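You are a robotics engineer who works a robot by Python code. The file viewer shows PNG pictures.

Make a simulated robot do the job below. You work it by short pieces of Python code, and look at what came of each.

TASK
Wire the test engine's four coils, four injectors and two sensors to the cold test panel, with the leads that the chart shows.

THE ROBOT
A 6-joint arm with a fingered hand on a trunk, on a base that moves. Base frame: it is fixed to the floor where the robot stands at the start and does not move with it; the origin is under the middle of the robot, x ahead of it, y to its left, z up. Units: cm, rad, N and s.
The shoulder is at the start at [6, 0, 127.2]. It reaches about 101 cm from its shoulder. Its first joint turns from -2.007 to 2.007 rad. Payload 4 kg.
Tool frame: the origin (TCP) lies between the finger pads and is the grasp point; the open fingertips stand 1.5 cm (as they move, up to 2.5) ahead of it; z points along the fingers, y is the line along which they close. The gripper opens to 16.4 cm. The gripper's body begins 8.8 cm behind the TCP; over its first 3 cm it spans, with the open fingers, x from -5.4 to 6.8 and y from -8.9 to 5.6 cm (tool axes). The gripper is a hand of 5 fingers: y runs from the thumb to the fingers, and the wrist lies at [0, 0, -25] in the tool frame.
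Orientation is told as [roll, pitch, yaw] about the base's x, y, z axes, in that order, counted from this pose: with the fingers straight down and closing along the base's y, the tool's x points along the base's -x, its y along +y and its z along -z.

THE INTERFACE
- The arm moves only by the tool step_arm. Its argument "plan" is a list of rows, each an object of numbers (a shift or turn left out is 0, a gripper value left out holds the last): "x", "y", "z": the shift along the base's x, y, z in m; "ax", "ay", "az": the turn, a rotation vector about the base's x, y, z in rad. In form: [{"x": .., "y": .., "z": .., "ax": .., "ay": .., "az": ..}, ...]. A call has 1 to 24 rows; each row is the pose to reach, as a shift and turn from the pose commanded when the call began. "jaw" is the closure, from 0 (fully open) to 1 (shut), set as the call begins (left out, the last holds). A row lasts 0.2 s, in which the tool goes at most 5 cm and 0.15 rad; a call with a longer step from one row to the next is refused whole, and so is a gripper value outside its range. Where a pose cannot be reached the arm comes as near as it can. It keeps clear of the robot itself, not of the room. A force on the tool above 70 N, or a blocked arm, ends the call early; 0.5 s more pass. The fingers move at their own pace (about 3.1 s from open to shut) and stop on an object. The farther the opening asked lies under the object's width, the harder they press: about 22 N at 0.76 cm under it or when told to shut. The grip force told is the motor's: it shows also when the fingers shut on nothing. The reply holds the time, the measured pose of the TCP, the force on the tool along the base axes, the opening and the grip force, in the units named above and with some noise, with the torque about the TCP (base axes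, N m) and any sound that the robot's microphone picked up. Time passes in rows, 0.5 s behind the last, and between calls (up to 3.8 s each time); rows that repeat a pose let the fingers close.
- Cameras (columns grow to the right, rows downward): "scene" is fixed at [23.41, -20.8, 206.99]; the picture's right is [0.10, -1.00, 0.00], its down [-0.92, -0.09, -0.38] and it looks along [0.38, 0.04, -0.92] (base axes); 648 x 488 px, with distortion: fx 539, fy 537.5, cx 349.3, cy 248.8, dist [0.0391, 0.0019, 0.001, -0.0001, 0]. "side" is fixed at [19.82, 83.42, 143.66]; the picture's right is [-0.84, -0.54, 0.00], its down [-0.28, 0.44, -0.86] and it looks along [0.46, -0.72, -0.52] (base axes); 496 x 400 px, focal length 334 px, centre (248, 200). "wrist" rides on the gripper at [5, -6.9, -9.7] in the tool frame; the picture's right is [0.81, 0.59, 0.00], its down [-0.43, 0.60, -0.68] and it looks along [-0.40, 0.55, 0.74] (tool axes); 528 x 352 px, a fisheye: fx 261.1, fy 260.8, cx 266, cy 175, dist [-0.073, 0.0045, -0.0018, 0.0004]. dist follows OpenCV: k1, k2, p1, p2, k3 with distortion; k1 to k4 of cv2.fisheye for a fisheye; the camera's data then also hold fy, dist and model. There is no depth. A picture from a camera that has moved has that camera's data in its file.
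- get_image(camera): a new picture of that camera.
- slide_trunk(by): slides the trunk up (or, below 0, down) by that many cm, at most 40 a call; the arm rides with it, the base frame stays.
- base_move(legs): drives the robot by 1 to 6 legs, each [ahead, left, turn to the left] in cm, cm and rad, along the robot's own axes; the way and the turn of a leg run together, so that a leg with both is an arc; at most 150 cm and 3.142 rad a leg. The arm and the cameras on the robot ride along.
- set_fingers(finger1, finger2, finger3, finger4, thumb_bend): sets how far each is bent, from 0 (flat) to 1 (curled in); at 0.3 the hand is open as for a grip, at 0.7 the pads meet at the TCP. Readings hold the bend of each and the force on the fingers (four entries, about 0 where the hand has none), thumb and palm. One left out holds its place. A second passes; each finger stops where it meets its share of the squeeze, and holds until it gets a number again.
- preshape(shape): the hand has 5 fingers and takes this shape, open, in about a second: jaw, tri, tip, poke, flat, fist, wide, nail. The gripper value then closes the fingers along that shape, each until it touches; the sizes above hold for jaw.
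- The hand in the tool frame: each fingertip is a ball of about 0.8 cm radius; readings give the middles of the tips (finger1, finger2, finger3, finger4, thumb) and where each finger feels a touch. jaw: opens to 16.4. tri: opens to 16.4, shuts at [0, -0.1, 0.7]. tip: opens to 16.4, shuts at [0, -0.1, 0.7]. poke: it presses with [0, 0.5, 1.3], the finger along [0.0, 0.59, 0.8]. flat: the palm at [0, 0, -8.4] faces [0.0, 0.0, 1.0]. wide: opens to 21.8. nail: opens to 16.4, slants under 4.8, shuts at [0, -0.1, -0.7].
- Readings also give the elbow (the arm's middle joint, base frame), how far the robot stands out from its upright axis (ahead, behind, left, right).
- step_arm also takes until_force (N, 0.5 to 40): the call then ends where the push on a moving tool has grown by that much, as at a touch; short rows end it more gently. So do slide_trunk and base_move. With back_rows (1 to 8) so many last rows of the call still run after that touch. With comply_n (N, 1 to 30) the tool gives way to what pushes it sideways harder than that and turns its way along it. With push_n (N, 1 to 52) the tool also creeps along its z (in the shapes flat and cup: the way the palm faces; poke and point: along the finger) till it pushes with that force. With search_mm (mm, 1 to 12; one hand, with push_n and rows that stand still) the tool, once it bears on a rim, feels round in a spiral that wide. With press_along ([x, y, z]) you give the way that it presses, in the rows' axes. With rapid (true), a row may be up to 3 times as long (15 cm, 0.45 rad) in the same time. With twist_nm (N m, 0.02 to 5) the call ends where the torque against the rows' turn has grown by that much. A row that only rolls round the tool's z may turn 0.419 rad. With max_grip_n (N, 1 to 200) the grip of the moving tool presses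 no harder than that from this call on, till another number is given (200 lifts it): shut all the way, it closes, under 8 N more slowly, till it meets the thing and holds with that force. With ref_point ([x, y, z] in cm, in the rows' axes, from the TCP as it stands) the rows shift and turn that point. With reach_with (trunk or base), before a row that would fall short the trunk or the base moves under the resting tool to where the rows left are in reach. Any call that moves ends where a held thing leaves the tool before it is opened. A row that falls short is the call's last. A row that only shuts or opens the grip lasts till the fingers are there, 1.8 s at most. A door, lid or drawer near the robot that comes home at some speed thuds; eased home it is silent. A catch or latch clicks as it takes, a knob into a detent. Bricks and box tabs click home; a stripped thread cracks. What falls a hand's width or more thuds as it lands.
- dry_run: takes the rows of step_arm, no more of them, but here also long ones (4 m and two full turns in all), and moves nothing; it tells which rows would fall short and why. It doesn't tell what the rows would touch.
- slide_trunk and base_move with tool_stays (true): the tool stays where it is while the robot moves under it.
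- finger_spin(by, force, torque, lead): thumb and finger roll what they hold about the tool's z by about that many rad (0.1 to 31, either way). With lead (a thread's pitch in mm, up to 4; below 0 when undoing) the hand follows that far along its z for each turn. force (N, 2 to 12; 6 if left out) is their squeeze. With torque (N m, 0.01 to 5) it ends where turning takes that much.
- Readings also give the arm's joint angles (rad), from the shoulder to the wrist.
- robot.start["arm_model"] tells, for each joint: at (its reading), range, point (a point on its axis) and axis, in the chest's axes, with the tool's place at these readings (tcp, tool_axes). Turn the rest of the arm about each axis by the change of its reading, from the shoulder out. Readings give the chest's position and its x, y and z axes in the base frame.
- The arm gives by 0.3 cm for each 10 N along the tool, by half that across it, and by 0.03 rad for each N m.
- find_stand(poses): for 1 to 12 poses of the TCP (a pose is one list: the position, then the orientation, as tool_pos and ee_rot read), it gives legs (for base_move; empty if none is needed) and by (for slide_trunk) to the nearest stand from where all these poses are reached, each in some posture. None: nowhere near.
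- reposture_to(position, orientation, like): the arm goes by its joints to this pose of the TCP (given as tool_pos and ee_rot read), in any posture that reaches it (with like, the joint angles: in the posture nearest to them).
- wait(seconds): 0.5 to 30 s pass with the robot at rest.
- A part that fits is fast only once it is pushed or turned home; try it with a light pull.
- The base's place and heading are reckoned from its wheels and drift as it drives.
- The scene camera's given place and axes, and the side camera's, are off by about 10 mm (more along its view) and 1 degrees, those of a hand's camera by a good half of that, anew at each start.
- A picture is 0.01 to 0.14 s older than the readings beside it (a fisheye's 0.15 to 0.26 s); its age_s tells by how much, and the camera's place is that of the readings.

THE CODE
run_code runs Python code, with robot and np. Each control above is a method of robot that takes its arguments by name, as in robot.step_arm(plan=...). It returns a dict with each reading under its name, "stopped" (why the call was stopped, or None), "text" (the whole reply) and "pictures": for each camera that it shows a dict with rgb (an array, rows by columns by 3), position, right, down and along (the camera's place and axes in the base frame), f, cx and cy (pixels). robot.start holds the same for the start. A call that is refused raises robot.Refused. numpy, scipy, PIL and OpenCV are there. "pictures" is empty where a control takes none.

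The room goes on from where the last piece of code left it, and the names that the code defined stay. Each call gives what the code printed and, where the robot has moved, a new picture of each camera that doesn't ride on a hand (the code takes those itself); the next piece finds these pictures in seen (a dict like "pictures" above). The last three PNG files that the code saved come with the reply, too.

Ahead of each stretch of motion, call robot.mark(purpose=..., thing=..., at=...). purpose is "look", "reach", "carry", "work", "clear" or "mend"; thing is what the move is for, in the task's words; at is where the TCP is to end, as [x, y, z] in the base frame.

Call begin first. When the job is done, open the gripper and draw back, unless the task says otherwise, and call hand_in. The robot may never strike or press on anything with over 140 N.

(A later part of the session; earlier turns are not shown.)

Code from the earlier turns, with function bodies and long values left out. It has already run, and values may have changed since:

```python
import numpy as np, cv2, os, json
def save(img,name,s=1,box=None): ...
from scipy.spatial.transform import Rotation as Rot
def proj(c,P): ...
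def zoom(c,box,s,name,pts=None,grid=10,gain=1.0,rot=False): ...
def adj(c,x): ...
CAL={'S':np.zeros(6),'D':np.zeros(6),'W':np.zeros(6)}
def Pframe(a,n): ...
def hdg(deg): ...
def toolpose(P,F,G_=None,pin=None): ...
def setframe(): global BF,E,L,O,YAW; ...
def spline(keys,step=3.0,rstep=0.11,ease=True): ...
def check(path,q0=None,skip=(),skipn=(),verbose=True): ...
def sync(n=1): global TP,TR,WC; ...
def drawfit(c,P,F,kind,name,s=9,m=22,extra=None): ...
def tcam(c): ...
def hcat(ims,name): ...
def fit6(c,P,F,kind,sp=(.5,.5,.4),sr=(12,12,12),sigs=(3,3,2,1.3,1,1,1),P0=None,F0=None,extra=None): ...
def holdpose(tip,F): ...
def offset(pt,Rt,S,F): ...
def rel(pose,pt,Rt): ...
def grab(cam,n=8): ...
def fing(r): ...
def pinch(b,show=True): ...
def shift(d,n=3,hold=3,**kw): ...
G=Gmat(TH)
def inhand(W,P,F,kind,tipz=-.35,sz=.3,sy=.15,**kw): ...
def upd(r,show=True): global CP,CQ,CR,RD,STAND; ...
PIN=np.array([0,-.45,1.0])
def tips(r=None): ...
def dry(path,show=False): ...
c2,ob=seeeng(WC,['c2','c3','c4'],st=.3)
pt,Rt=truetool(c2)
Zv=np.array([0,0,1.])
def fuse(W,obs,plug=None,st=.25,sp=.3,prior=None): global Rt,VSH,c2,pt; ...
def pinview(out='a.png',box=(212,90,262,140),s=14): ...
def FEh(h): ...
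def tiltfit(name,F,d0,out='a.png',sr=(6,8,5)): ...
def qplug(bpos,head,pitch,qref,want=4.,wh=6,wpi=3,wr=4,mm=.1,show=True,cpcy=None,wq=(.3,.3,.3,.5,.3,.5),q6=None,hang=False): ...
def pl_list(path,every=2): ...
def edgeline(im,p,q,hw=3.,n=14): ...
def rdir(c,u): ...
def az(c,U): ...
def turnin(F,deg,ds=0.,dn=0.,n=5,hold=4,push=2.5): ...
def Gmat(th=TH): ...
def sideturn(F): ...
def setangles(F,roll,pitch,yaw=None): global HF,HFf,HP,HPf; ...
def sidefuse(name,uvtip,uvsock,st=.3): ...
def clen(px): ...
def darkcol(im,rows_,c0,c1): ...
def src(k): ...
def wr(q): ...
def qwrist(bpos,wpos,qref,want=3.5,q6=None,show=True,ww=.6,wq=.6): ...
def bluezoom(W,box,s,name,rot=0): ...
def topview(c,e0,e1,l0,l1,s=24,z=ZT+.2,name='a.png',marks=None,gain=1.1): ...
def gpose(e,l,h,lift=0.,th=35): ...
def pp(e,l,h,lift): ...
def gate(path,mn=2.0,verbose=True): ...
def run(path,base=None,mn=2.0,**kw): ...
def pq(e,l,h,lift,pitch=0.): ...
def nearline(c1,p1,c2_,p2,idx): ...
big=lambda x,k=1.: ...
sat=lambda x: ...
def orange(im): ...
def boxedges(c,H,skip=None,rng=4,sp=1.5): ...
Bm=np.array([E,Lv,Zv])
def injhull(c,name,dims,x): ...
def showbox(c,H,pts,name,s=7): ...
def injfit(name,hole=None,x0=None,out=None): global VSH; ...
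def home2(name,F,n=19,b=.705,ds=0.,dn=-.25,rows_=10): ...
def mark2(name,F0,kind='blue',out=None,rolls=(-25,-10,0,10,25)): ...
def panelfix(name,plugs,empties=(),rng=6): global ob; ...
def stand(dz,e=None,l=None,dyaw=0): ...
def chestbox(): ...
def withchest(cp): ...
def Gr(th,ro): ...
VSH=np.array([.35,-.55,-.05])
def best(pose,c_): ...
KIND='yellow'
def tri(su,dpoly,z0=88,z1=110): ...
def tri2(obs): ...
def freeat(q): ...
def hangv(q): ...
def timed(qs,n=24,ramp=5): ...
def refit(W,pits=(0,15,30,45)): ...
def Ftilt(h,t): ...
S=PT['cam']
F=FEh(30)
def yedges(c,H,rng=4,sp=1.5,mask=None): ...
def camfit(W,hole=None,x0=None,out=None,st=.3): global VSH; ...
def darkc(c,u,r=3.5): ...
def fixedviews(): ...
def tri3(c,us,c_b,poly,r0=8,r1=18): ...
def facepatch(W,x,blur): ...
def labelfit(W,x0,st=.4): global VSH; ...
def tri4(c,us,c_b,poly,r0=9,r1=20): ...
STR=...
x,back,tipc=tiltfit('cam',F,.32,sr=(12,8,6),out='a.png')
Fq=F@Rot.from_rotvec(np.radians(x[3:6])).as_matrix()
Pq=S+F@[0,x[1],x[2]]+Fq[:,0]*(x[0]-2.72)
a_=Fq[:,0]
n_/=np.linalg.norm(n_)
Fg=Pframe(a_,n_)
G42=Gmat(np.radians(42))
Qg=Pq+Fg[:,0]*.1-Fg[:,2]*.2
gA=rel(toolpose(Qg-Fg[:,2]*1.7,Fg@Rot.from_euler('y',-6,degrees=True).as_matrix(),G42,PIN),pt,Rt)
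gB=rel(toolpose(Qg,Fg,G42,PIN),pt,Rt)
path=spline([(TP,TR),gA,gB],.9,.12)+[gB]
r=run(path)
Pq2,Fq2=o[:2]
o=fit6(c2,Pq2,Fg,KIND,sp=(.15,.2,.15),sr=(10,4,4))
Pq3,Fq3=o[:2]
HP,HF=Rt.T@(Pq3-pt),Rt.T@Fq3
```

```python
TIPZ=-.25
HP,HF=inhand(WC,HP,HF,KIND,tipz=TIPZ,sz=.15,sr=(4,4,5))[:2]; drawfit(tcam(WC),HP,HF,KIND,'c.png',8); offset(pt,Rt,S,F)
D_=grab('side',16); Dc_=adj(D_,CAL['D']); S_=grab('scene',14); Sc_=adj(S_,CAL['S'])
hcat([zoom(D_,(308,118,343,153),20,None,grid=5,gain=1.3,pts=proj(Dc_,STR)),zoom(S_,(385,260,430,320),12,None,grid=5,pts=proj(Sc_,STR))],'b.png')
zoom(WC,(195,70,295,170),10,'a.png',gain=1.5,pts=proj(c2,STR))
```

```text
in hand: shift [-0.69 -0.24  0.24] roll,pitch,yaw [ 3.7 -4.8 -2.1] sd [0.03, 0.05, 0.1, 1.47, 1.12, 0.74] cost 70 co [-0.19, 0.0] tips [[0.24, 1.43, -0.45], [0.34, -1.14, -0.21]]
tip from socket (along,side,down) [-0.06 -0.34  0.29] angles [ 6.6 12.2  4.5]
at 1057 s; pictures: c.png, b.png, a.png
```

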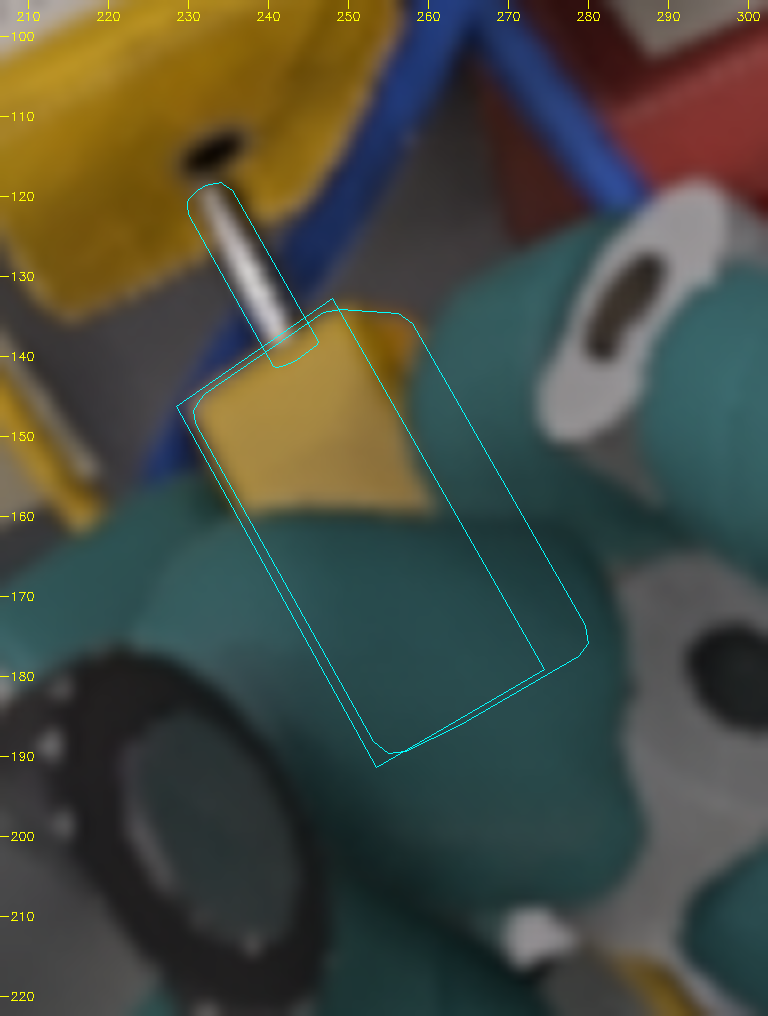

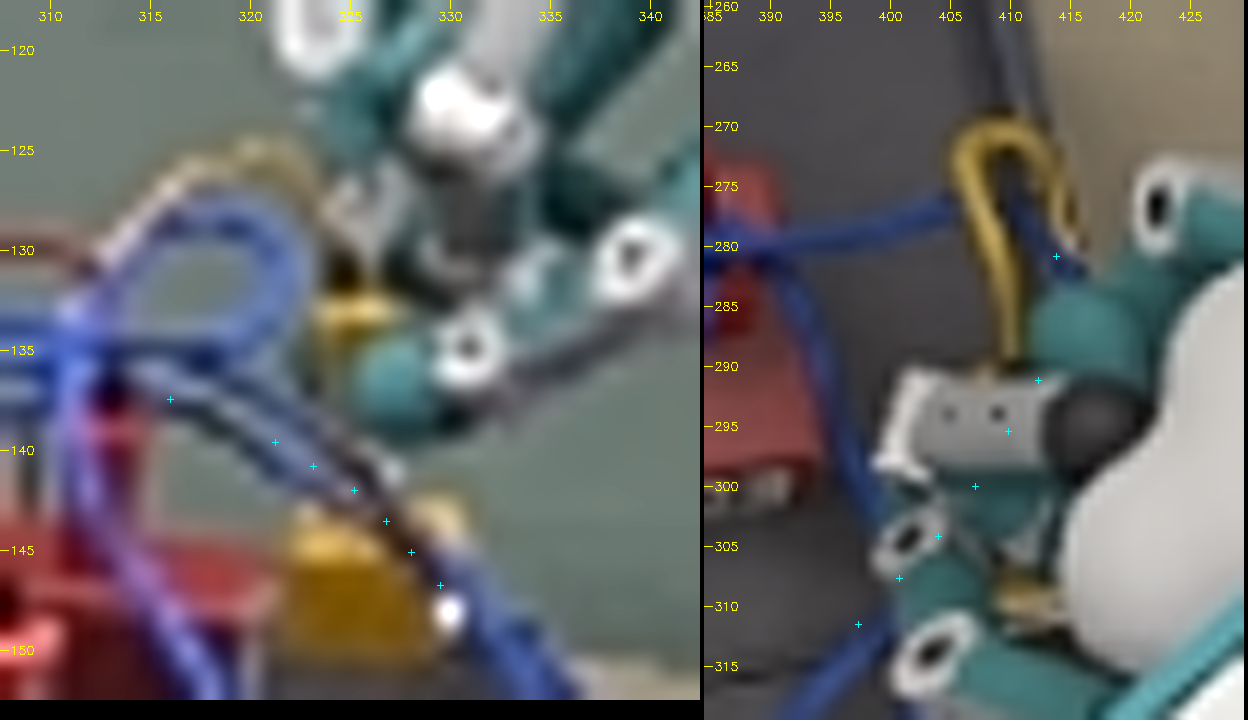

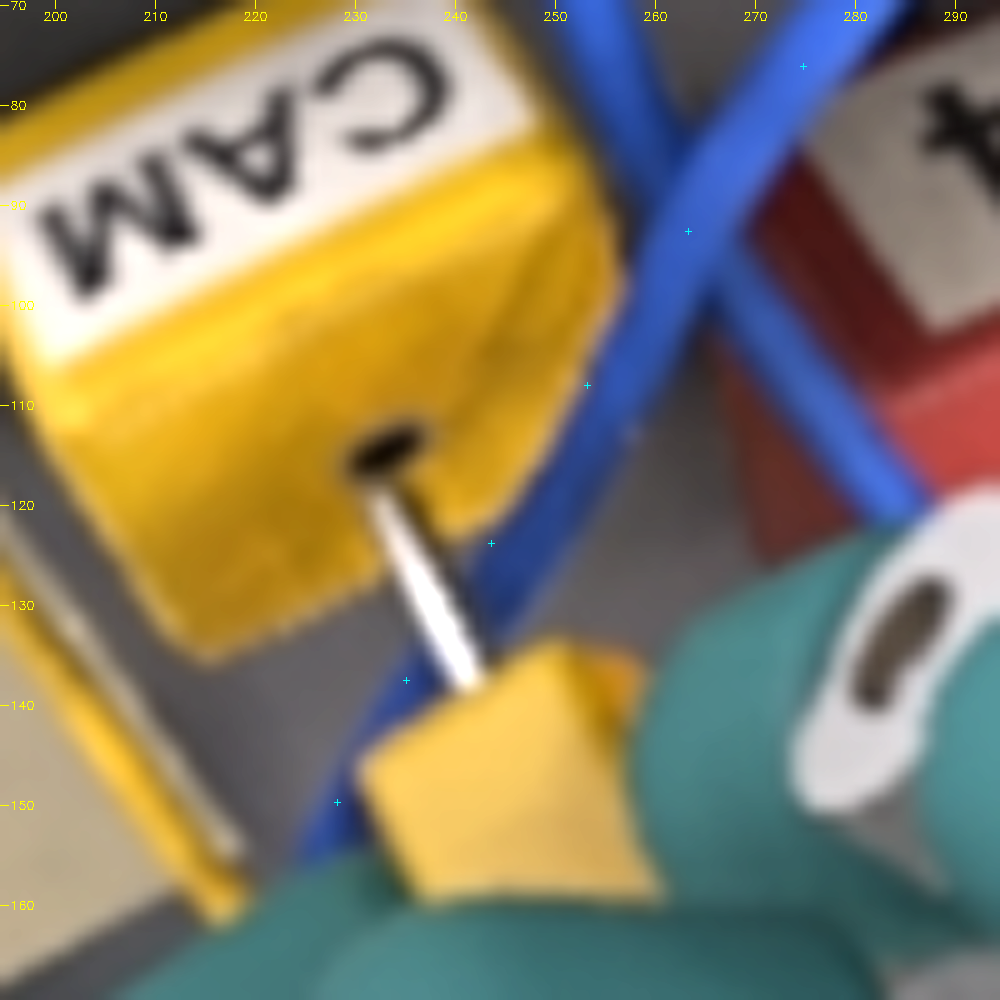

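```python
F=FEh(33)
g=rel(holdpose(S-F[:,2]*1.4+Zv*.35,Ftilt(33,-14)),pt,Rt); g0=(TP+Zv*.22-F[:,2]*.15,TR)
path=spline([(TP,TR),g0,g],.5,.11)+[g]; check(path); print(dry(path))
r=run(path); fing(r); sync(12); labelfit(WC,VSH)
HP,HF=inhand(WC,HP,HF,KIND,tipz=TIPZ,sz=.15,sr=(4,4,5))[:2]; offset(pt,Rt,S,F)
D_=grab('side',16); Dc_=adj(D_,CAL['D']); S_=grab('scene',14); Sc_=adj(S_,CAL['S'])
hcat([zoom(D_,(308,118,343,153),20,None,grid=5,gain=1.3,pts=proj(Dc_,STR)),zoom(S_,(385,260,430,320),12,None,grid=5,pts=proj(Sc_,STR))],'b.png')
zoom(WC,(195,70,295,170),10,'a.png',gain=1.5,pts=proj(c2,STR))
```

```text
rows 9 margin 0.30 dq 0.09 q end [ 1.3   1.3   1.86 -1.96 -1.11  0.01] min clear [(-1.1, 'blue3~8', 'f1tip', 0), (-0.7, 'blue3~8', 'f1tip', 1)] end (1.4, 'blue3~9', 'f1tip', 8)
True
   gate (5.0, (7.0, 'chest', 'fore'), 0)
t=1059.2 q [ 1.3   1.29  1.87 -1.96 -1.11  0.01] stop:  ['touch: [[0.65, -0.19, 0.44], -, -, [-0.75, -0.13, 0.48], -]', 'stops so far: 1']
   err [ 0.16 -0.11  0.03] [-0.05  0.23 -0.3 ] bench [-30.49 -22.62  99.3 ]
   bend 0.7 0.68 f1 [ 1.2  -0.21  0.71] f4 [-1.38 -0.16  0.77] forces [7.3, 0.0, 0.0, 7.3, 0.1, 0.1] F bench [ 0.2  1.1 -0.5]
   label shift [ 0.28  0.17 -0.01] rms 0.21
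   fused view shift [ 0.28  0.17 -0.01] sd [0.1 0.1 0.1] res []
in hand: shift [-0.68 -0.25  0.23] roll,pitch,yaw [ 4.  -4.  -1.2] sd [0.03, 0.05, 0.11, 1.65, 2.0, 0.99] cost 79 co [-0.2, 0.0] tips [[0.26, 1.42, -0.46], [0.32, -1.14, -0.2]]
tip from socket (along,side,down) [-0.38 -0.02 -1.43] angles [  0.6 -13.    1. ]
at 1059 s; pictures: scene, side, b.png, a.png
```

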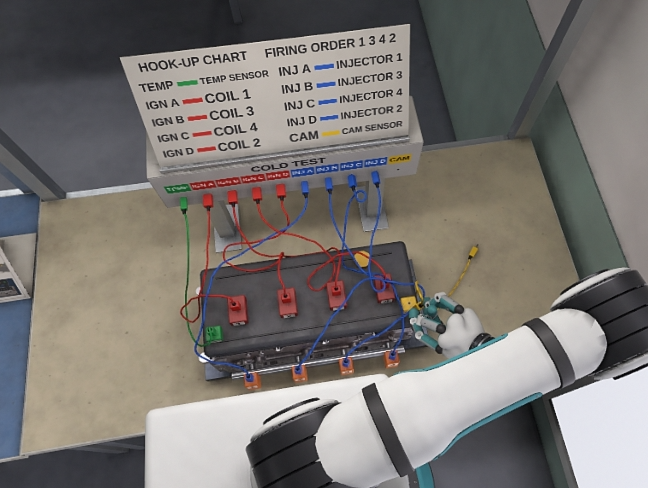

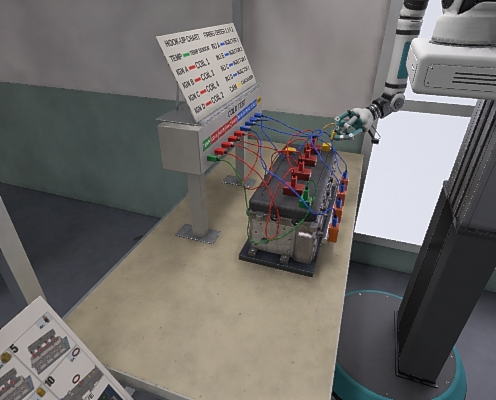

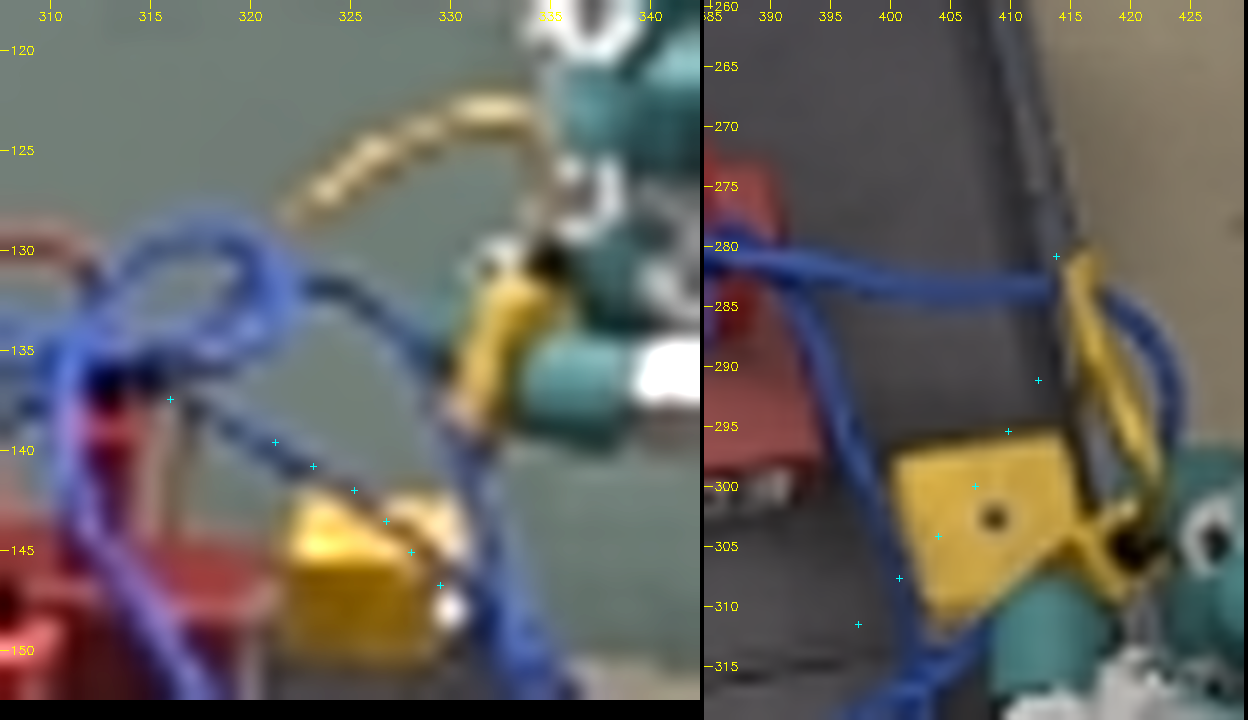

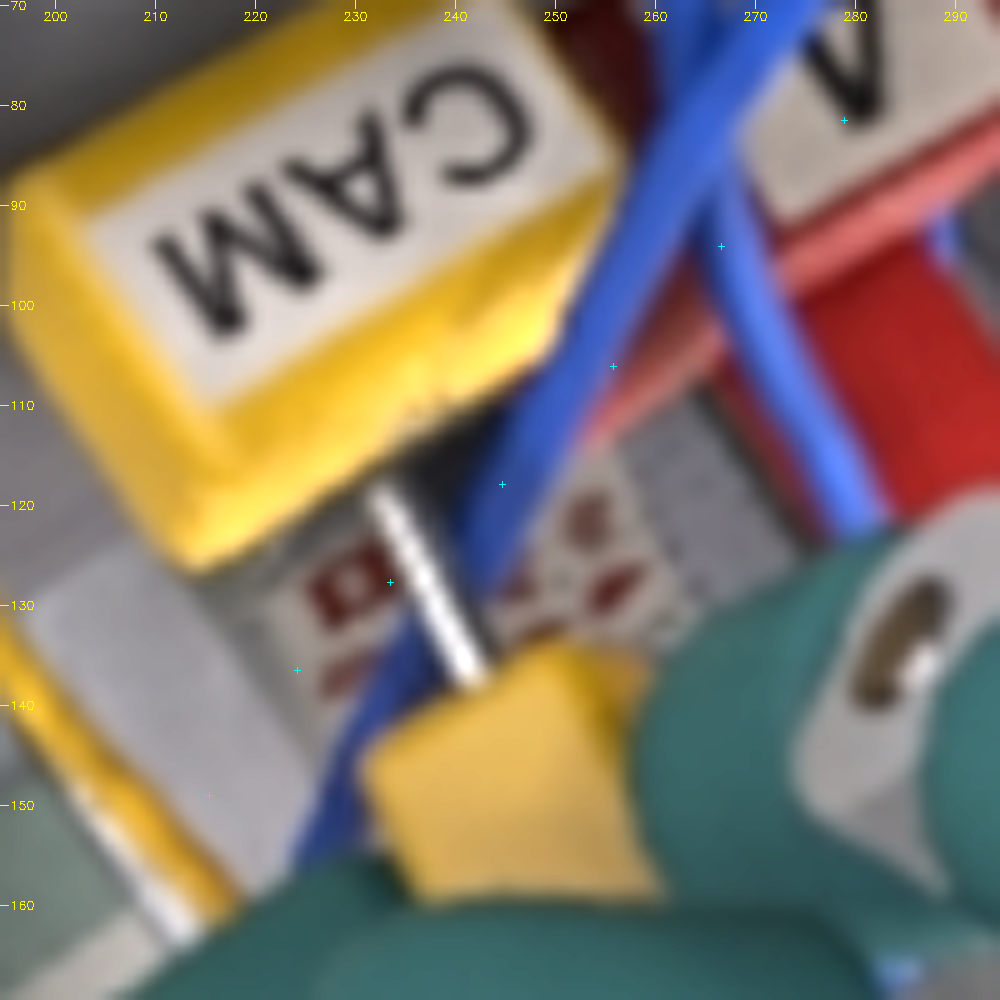

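```python
n_=F[:,2]
pts=[Zv*1.2-n_*.3,Zv*2.4-n_*.7,Zv*2.9-n_*1.2,Zv*2.2-n_*1.6,Zv*1.0-n_*1.6,Zv*0-n_*1.3,Zv*0-n_*1.3]
r=upd(robot.step_arm(plan=[dict(x=float(v[0]/100),y=float(v[1]/100),z=float(v[2]/100)) for v in pts])); fing(r); sync(12); labelfit(WC,VSH)
HP,HF=inhand(WC,HP,HF,KIND,tipz=TIPZ,sz=.15,sr=(4,4,5))[:2]; offset(pt,Rt,S,F)
def look3():
    global D_,S_,Dc_,Sc_
    D_=grab('side',16); Dc_=adj(D_,CAL['D']); S_=grab('scene',14); Sc_=adj(S_,CAL['S'])
    hcat([zoom(D_,(308,118,343,153),20,None,grid=5,gain=1.3),zoom(S_,(385,260,430,320),12,None,grid=5)],'b.png')
    zoom(WC,(195,70,295,170),10,'a.png',gain=1.5)
look3()
```

```text
t=1060.7 q [ 1.33  1.29  1.85 -2.   -1.12  0.02] stop:  ['touch: [[0.62, -0.2, 0.39], -, -, [-0.8, -0.17, 0.46], -]', 'stops so far: 1']
   bend 0.7 0.68 f1 [ 1.2  -0.21  0.71] f4 [-1.38 -0.16  0.77] forces [7.4, 0.0, 0.0, 7.3, 0.1, 0.0] F bench [-0.4 -0.5 -0.8]
   label shift [0.37 0.09 0.09] rms 0.14
   fused view shift [0.37 0.09 0.09] sd [0.1 0.1 0.1] res []
in hand: shift [-0.67 -0.24  0.2 ] roll,pitch,yaw [4.1 2.5 1.8] sd [0.03, 0.05, 0.12, 1.91, 1.56, 1.01] cost 83 co [-0.23, 0.0] tips [[0.36, 1.4, -0.39], [0.27, -1.16, -0.13]]
tip from socket (along,side,down) [-0.35  0.08 -2.97] angles [ 0.  -6.4  3.9]
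at 1061 s; pictures: scene, side, b.png, a.png
```

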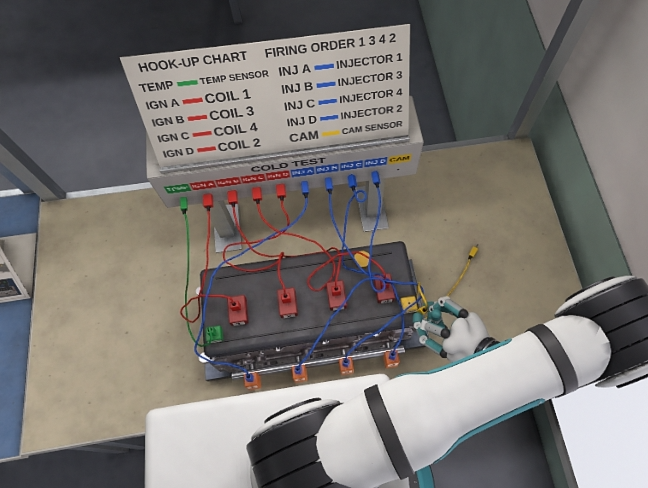

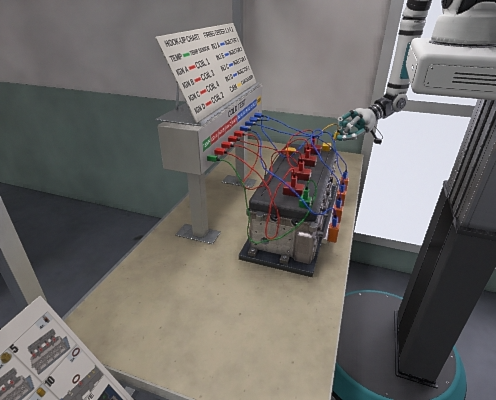

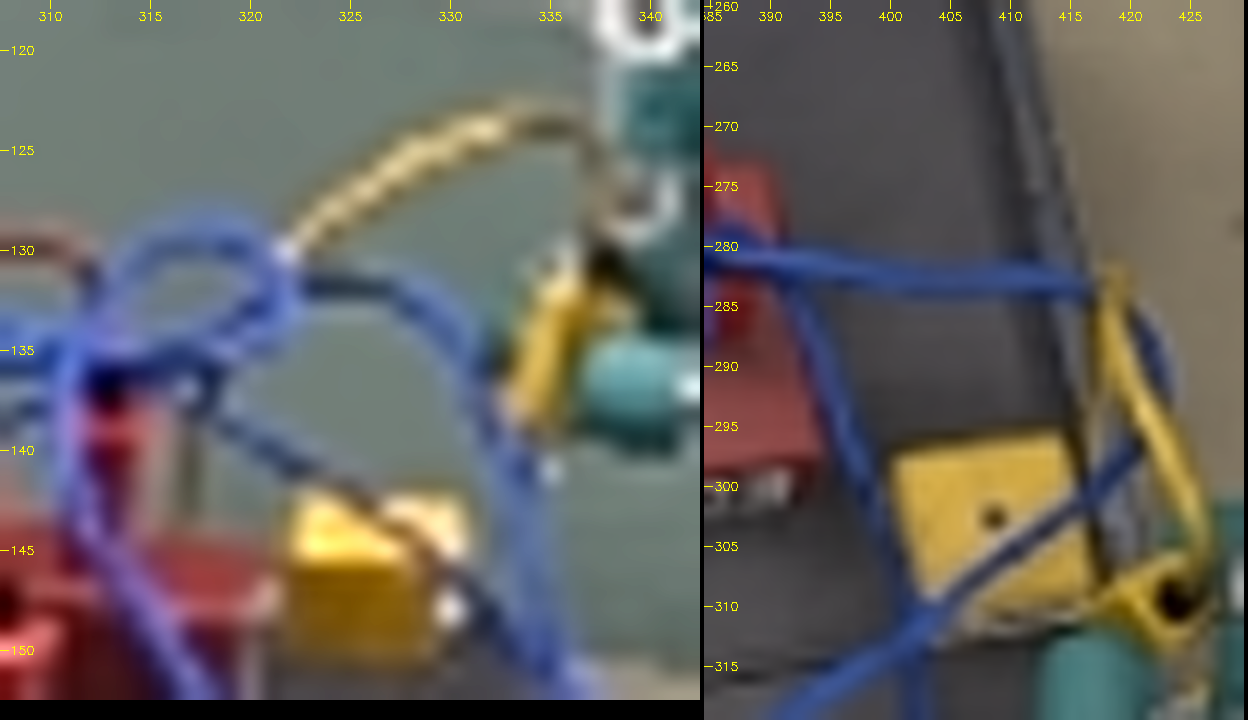

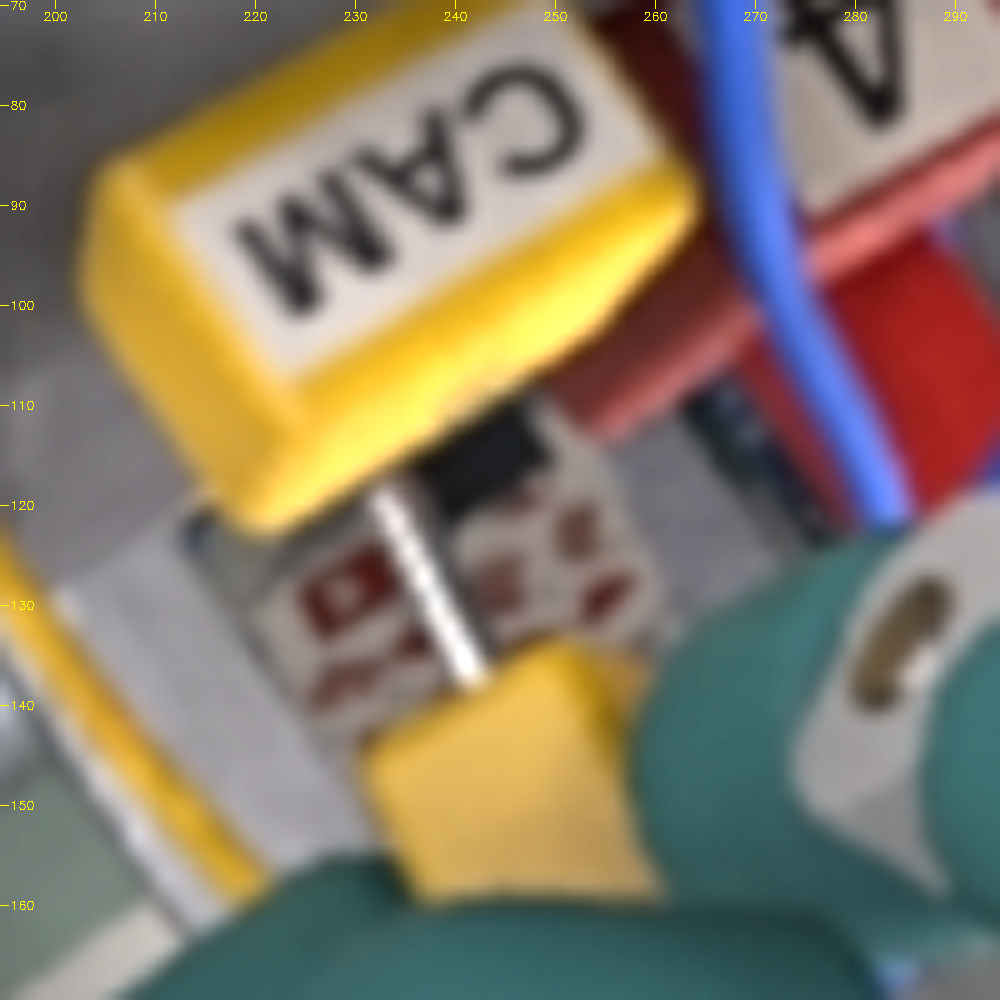

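```python
HF=G@Rot.from_rotvec(np.radians([3.8,-4.5,-1.7])).as_matrix(); HP=PIN+G@np.array([-.68,-.24,.23]); offset(pt,Rt,S,F)
robot.mark(purpose='carry',thing='yellow plug to the cam sensor, under the blue cord',at=holdpose(S,F)[0].round(1).tolist())
gs=[rel(holdpose(S+F[:,2]*n+Zv*z,Ftilt(33,t)),pt,Rt) for n,z,t in ((-1.7,.38,-20),(-.2,.35,-21),(.05,.33,-10),(0,.36,0))]
path=spline([(TP,TR)]+gs,.6,.07)+[gs[-1]]; check(path); print(dry(path))
r=run(path); fing(r); sync(12); labelfit(WC,VSH); offset(pt,Rt,S,F); look3(); drawfit(tcam(WC),HP,HF,KIND,'c.png',8)
```

```text
tip from socket (along,side,down) [-0.42 -0.08 -2.61] angles [  0.  -13.5   0.6]
rows 12 margin 0.18 dq 0.07 q end [ 1.16  1.15  2.01 -1.82 -0.88  0.02] min clear [(-0.2, 'blue3~9', 'f1tip', 8), (-0.2, 'blue3~9', 'f1tip', 9)] end (-0.2, 'blue3~9', 'f1tip', 11)
True
   gate (5.6, (7.6, 'engine', 'kn'), 4)
t=1063.6 q [ 1.17  1.14  2.02 -1.81 -0.87  0.  ] stop:  ['touch: [[0.61, -0.15, 0.37], -, -, [-0.81, -0.09, 0.48], -]', 'stops so far: 1']
   err [ 0.09 -0.02 -0.  ] [-0.42 -0.25 -0.33] bench [-28.76 -21.39  99.44]
   bend 0.7 0.68 f1 [ 1.2  -0.21  0.71] f4 [-1.38 -0.16  0.77] forces [7.2, 0.0, 0.0, 7.2, 0.0, 0.0] F bench [-0.5 -0.2  0.4]
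   label shift [ 0.28  0.11 -0.05] rms 0.11
   fused view shift [ 0.28  0.11 -0.05] sd [0.1 0.1 0.1] res []
tip from socket (along,side,down) [-0.21 -0.05 -0.02] angles [ 0.3  0.1 -0.5]
at 1064 s; pictures: scene, side, b.png, a.png, c.png
```

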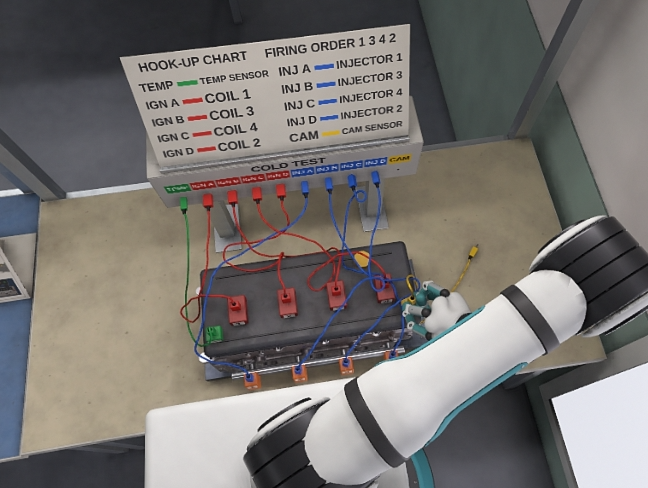

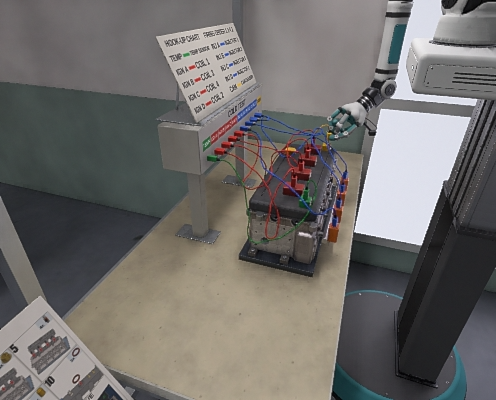

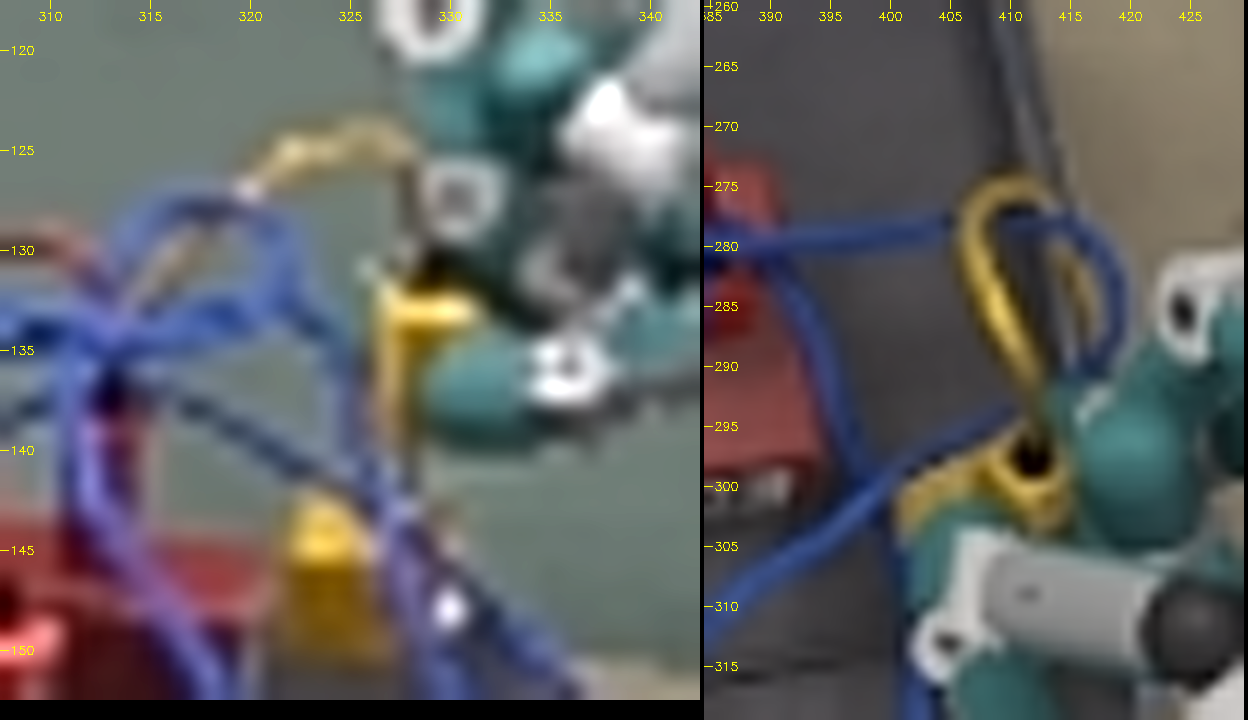

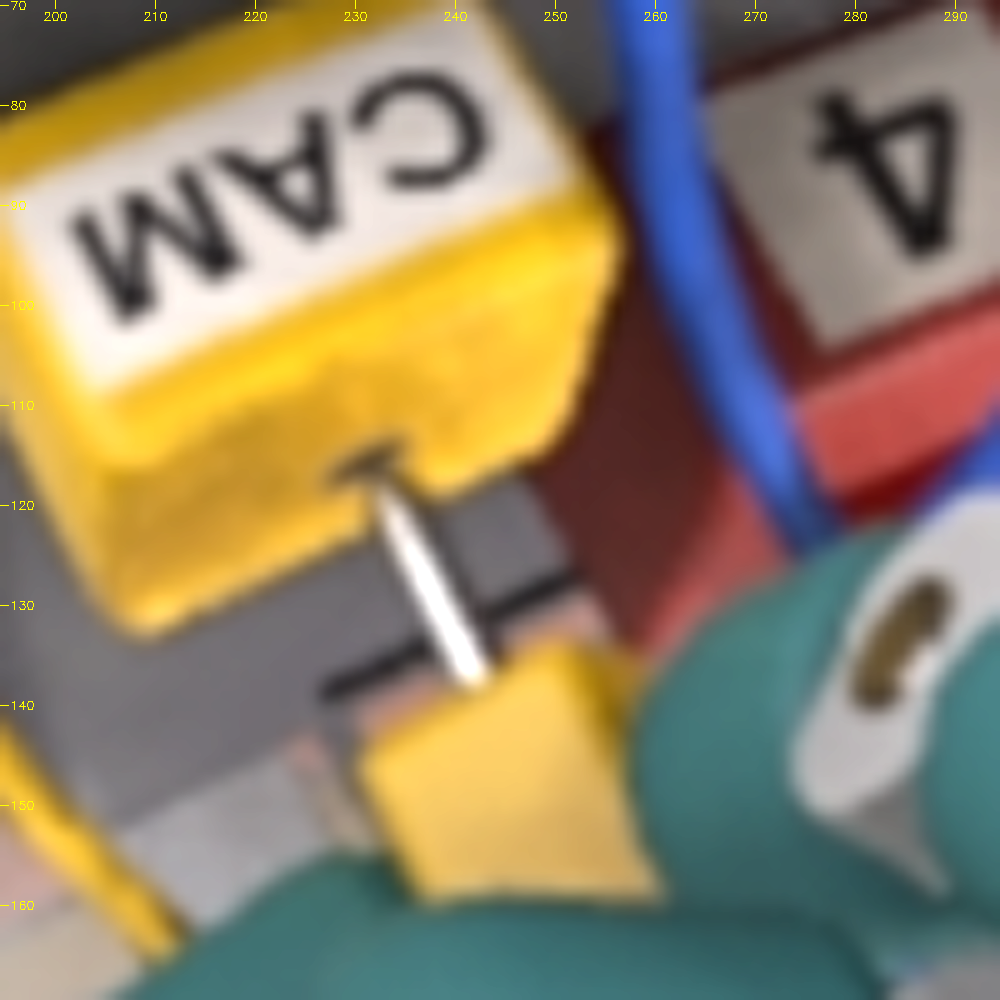

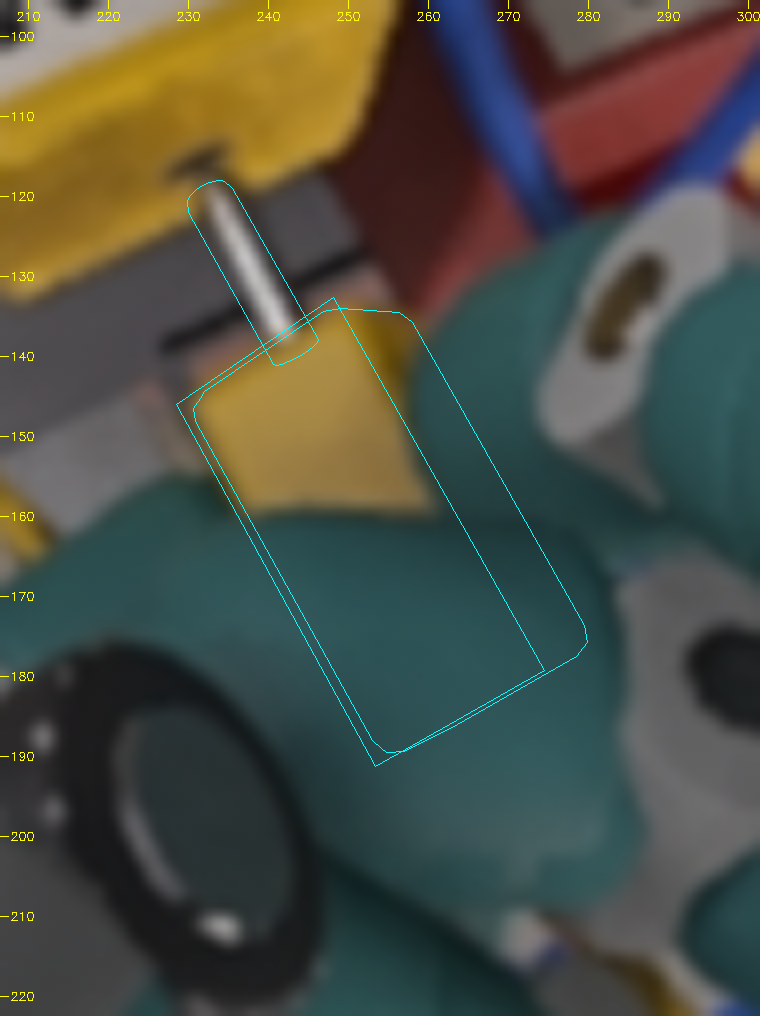

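```python
boot=HP-HF[:,0]*1.75
ub=darkc(S_,(412,297.7)); ud=darkc(D_,(329,131),2.2)
print(ub,proj(Sc_,pt+Rt@boot),ud,proj(Dc_,pt+Rt@boot))
Pb=tri2([(Sc_,ub),(Dc_,ud)]); print('boot from fixed cams',((Pb-S)@F).round(2),'model',((pt+Rt@boot-S)@F).round(2))
print(proj(c2,S),proj(tcam(WC),HP+HF[:,0]*2.72))
pinview('c.png',box=(215,100,255,140),s=22)
```

```text
[411.98 297.72] [[411.14 296.14]] [330.   130.97] [[328.15 131.44]]
boot from fixed cams [-4.96  0.24 -0.49] model [-4.68 -0.01 -0.01]
[[231.17 115.67]] [[232.06 119.19]]
at 1064 s; pictures: c.png
```

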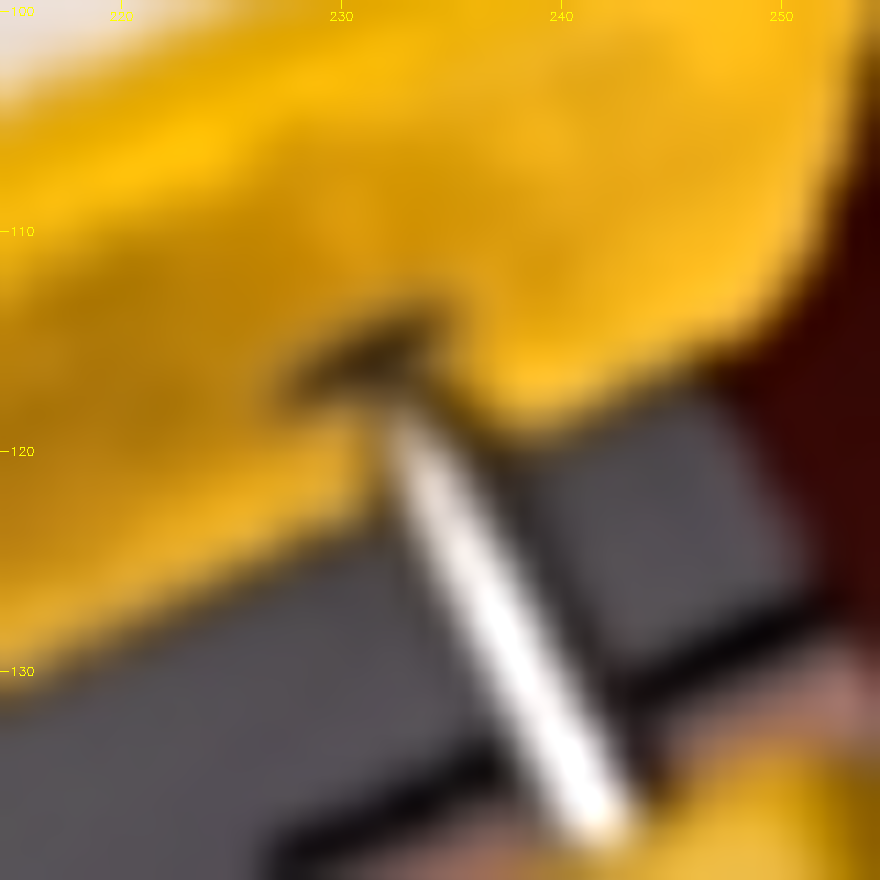

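```python
cp_=tcam(WC)['position']; tp_=HP+HF[:,0]*2.72; los=(tp_-cp_)/np.linalg.norm(tp_-cp_); HP=HP-los*.36
o,a=offset(pt,Rt,S,F)
robot.mark(purpose='work',thing='yellow plug into the cam sensor',at=(TP+F[:,0]*1.3).round(1).tolist())
d=F@[0,-o[1],-o[2]]; pts=[d*.6,d,d+F[:,0]*.1]+[d+F[:,0]*(.1+.15*i) for i in range(1,11)]
T0=TP.copy(); r=upd(robot.step_arm(plan=[dict(x=float(v[0]/100),y=float(v[1]/100),z=float(v[2]/100)) for v in pts],until_force=4)); fing(r); sync(12); print('moved',((TP-T0)@F).round(2))
labelfit(WC,VSH); offset(pt,Rt,S,F); look3()
```

```text
tip from socket (along,side,down) [-0.32  0.08 -0.35] angles [ 0.3  0.1 -0.5]
t=1066.3 q [ 1.16  1.17  2.   -1.8  -0.87 -0.  ] stop: stopped in row 11: the force on the tool changed by as much as was asked; t ['touch: [[0.65, -0.23, 0.28], -, -, [-0.79, 0.0, 0.58], -]', 'stops so far: 1']
   bend 0.7 0.69 f1 [ 1.18 -0.09  0.76] f4 [-1.47 -0.04  0.72] forces [8.0, 0.1, 0.0, 8.2, 0.0, 0.0] F bench [-0.1  0.5  0.1]
moved [ 0.93 -0.15  0.18]
   label shift [ 0.3   0.11 -0.04] rms 0.13
   fused view shift [ 0.3   0.11 -0.04] sd [0.1 0.1 0.1] res []
tip from socket (along,side,down) [ 0.6  -0.09 -0.13] angles [ 0.3 -0.  -0.4]
at 1066 s; pictures: scene, side, b.png, a.png
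```

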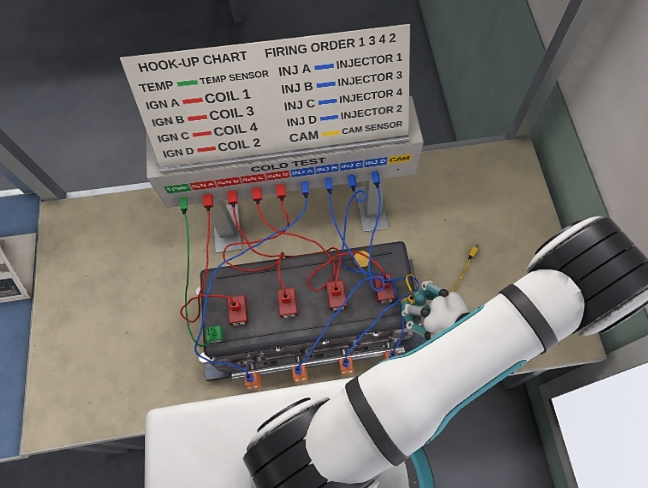

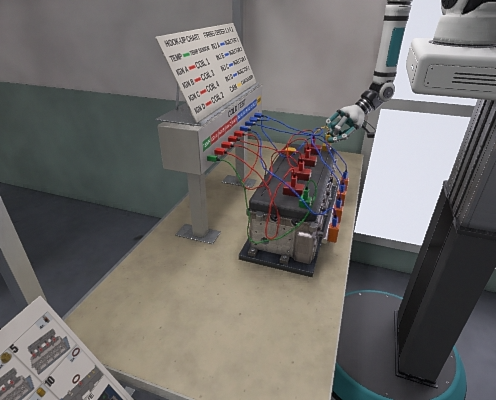

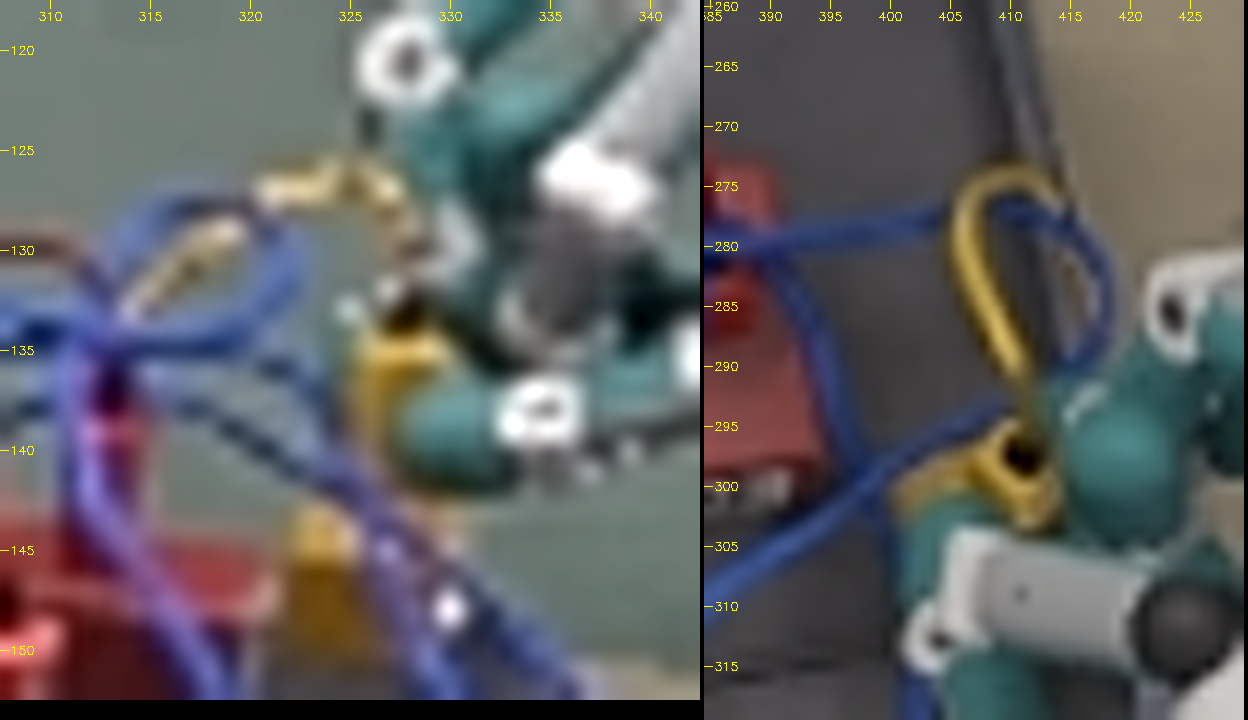

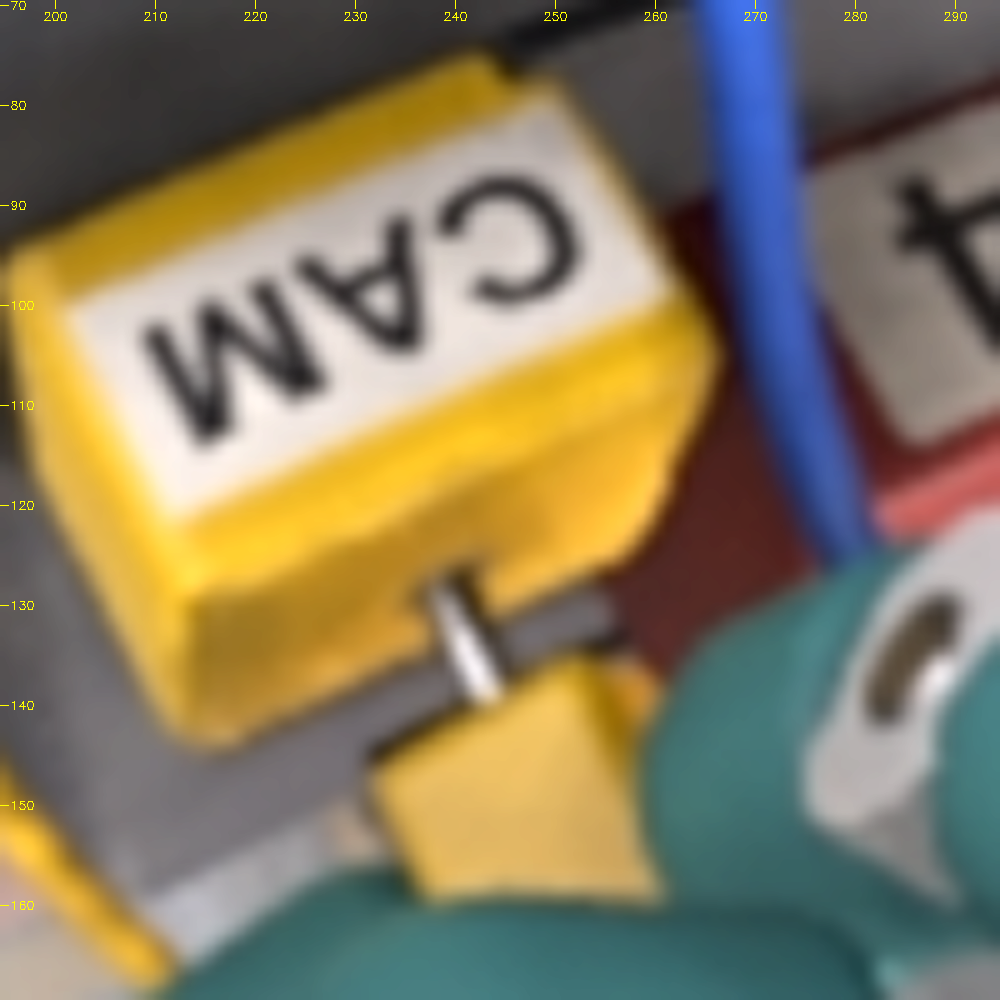

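```python
shift(F@[.65,0,.05]); sync(12); labelfit(WC,VSH); x,back,tipc=tiltfit('cam',F,.7,out='c.png'); look3()
```

```text
t=1067.6 q [ 1.16  1.18  1.99 -1.8  -0.87 -0.01] stop:  ['touch: [[0.61, 0.01, 0.31], -, -, [-0.83, 0.11, 0.52], -]', 'stops so far: 1']
   bend 0.7 0.69 f1 [ 1.23 -0.04  0.69] f4 [-1.35  0.16  0.63] forces [8.0, 0.0, 0.1, 8.5, 0.0, 0.0] F bench [-0.4 -0.4  5.5]
   bench [-28.72 -21.39  98.13]
   label shift [ 0.37  0.11 -0.05] rms 0.16
   fused view shift [ 0.37  0.11 -0.05] sd [0.1 0.1 0.1] res []
   depth 0.80 off [ 0.01 -0.  ] angles [-2.6  8.1  3.5] sd [0.02 0.02 0.03 2.12 2.17 1.34] cost 64 back [-3.18 -0.18  0.46] tips mid [-1.58  0.08 -0.14]
at 1068 s; pictures: scene, side, c.png, b.png, a.png
```

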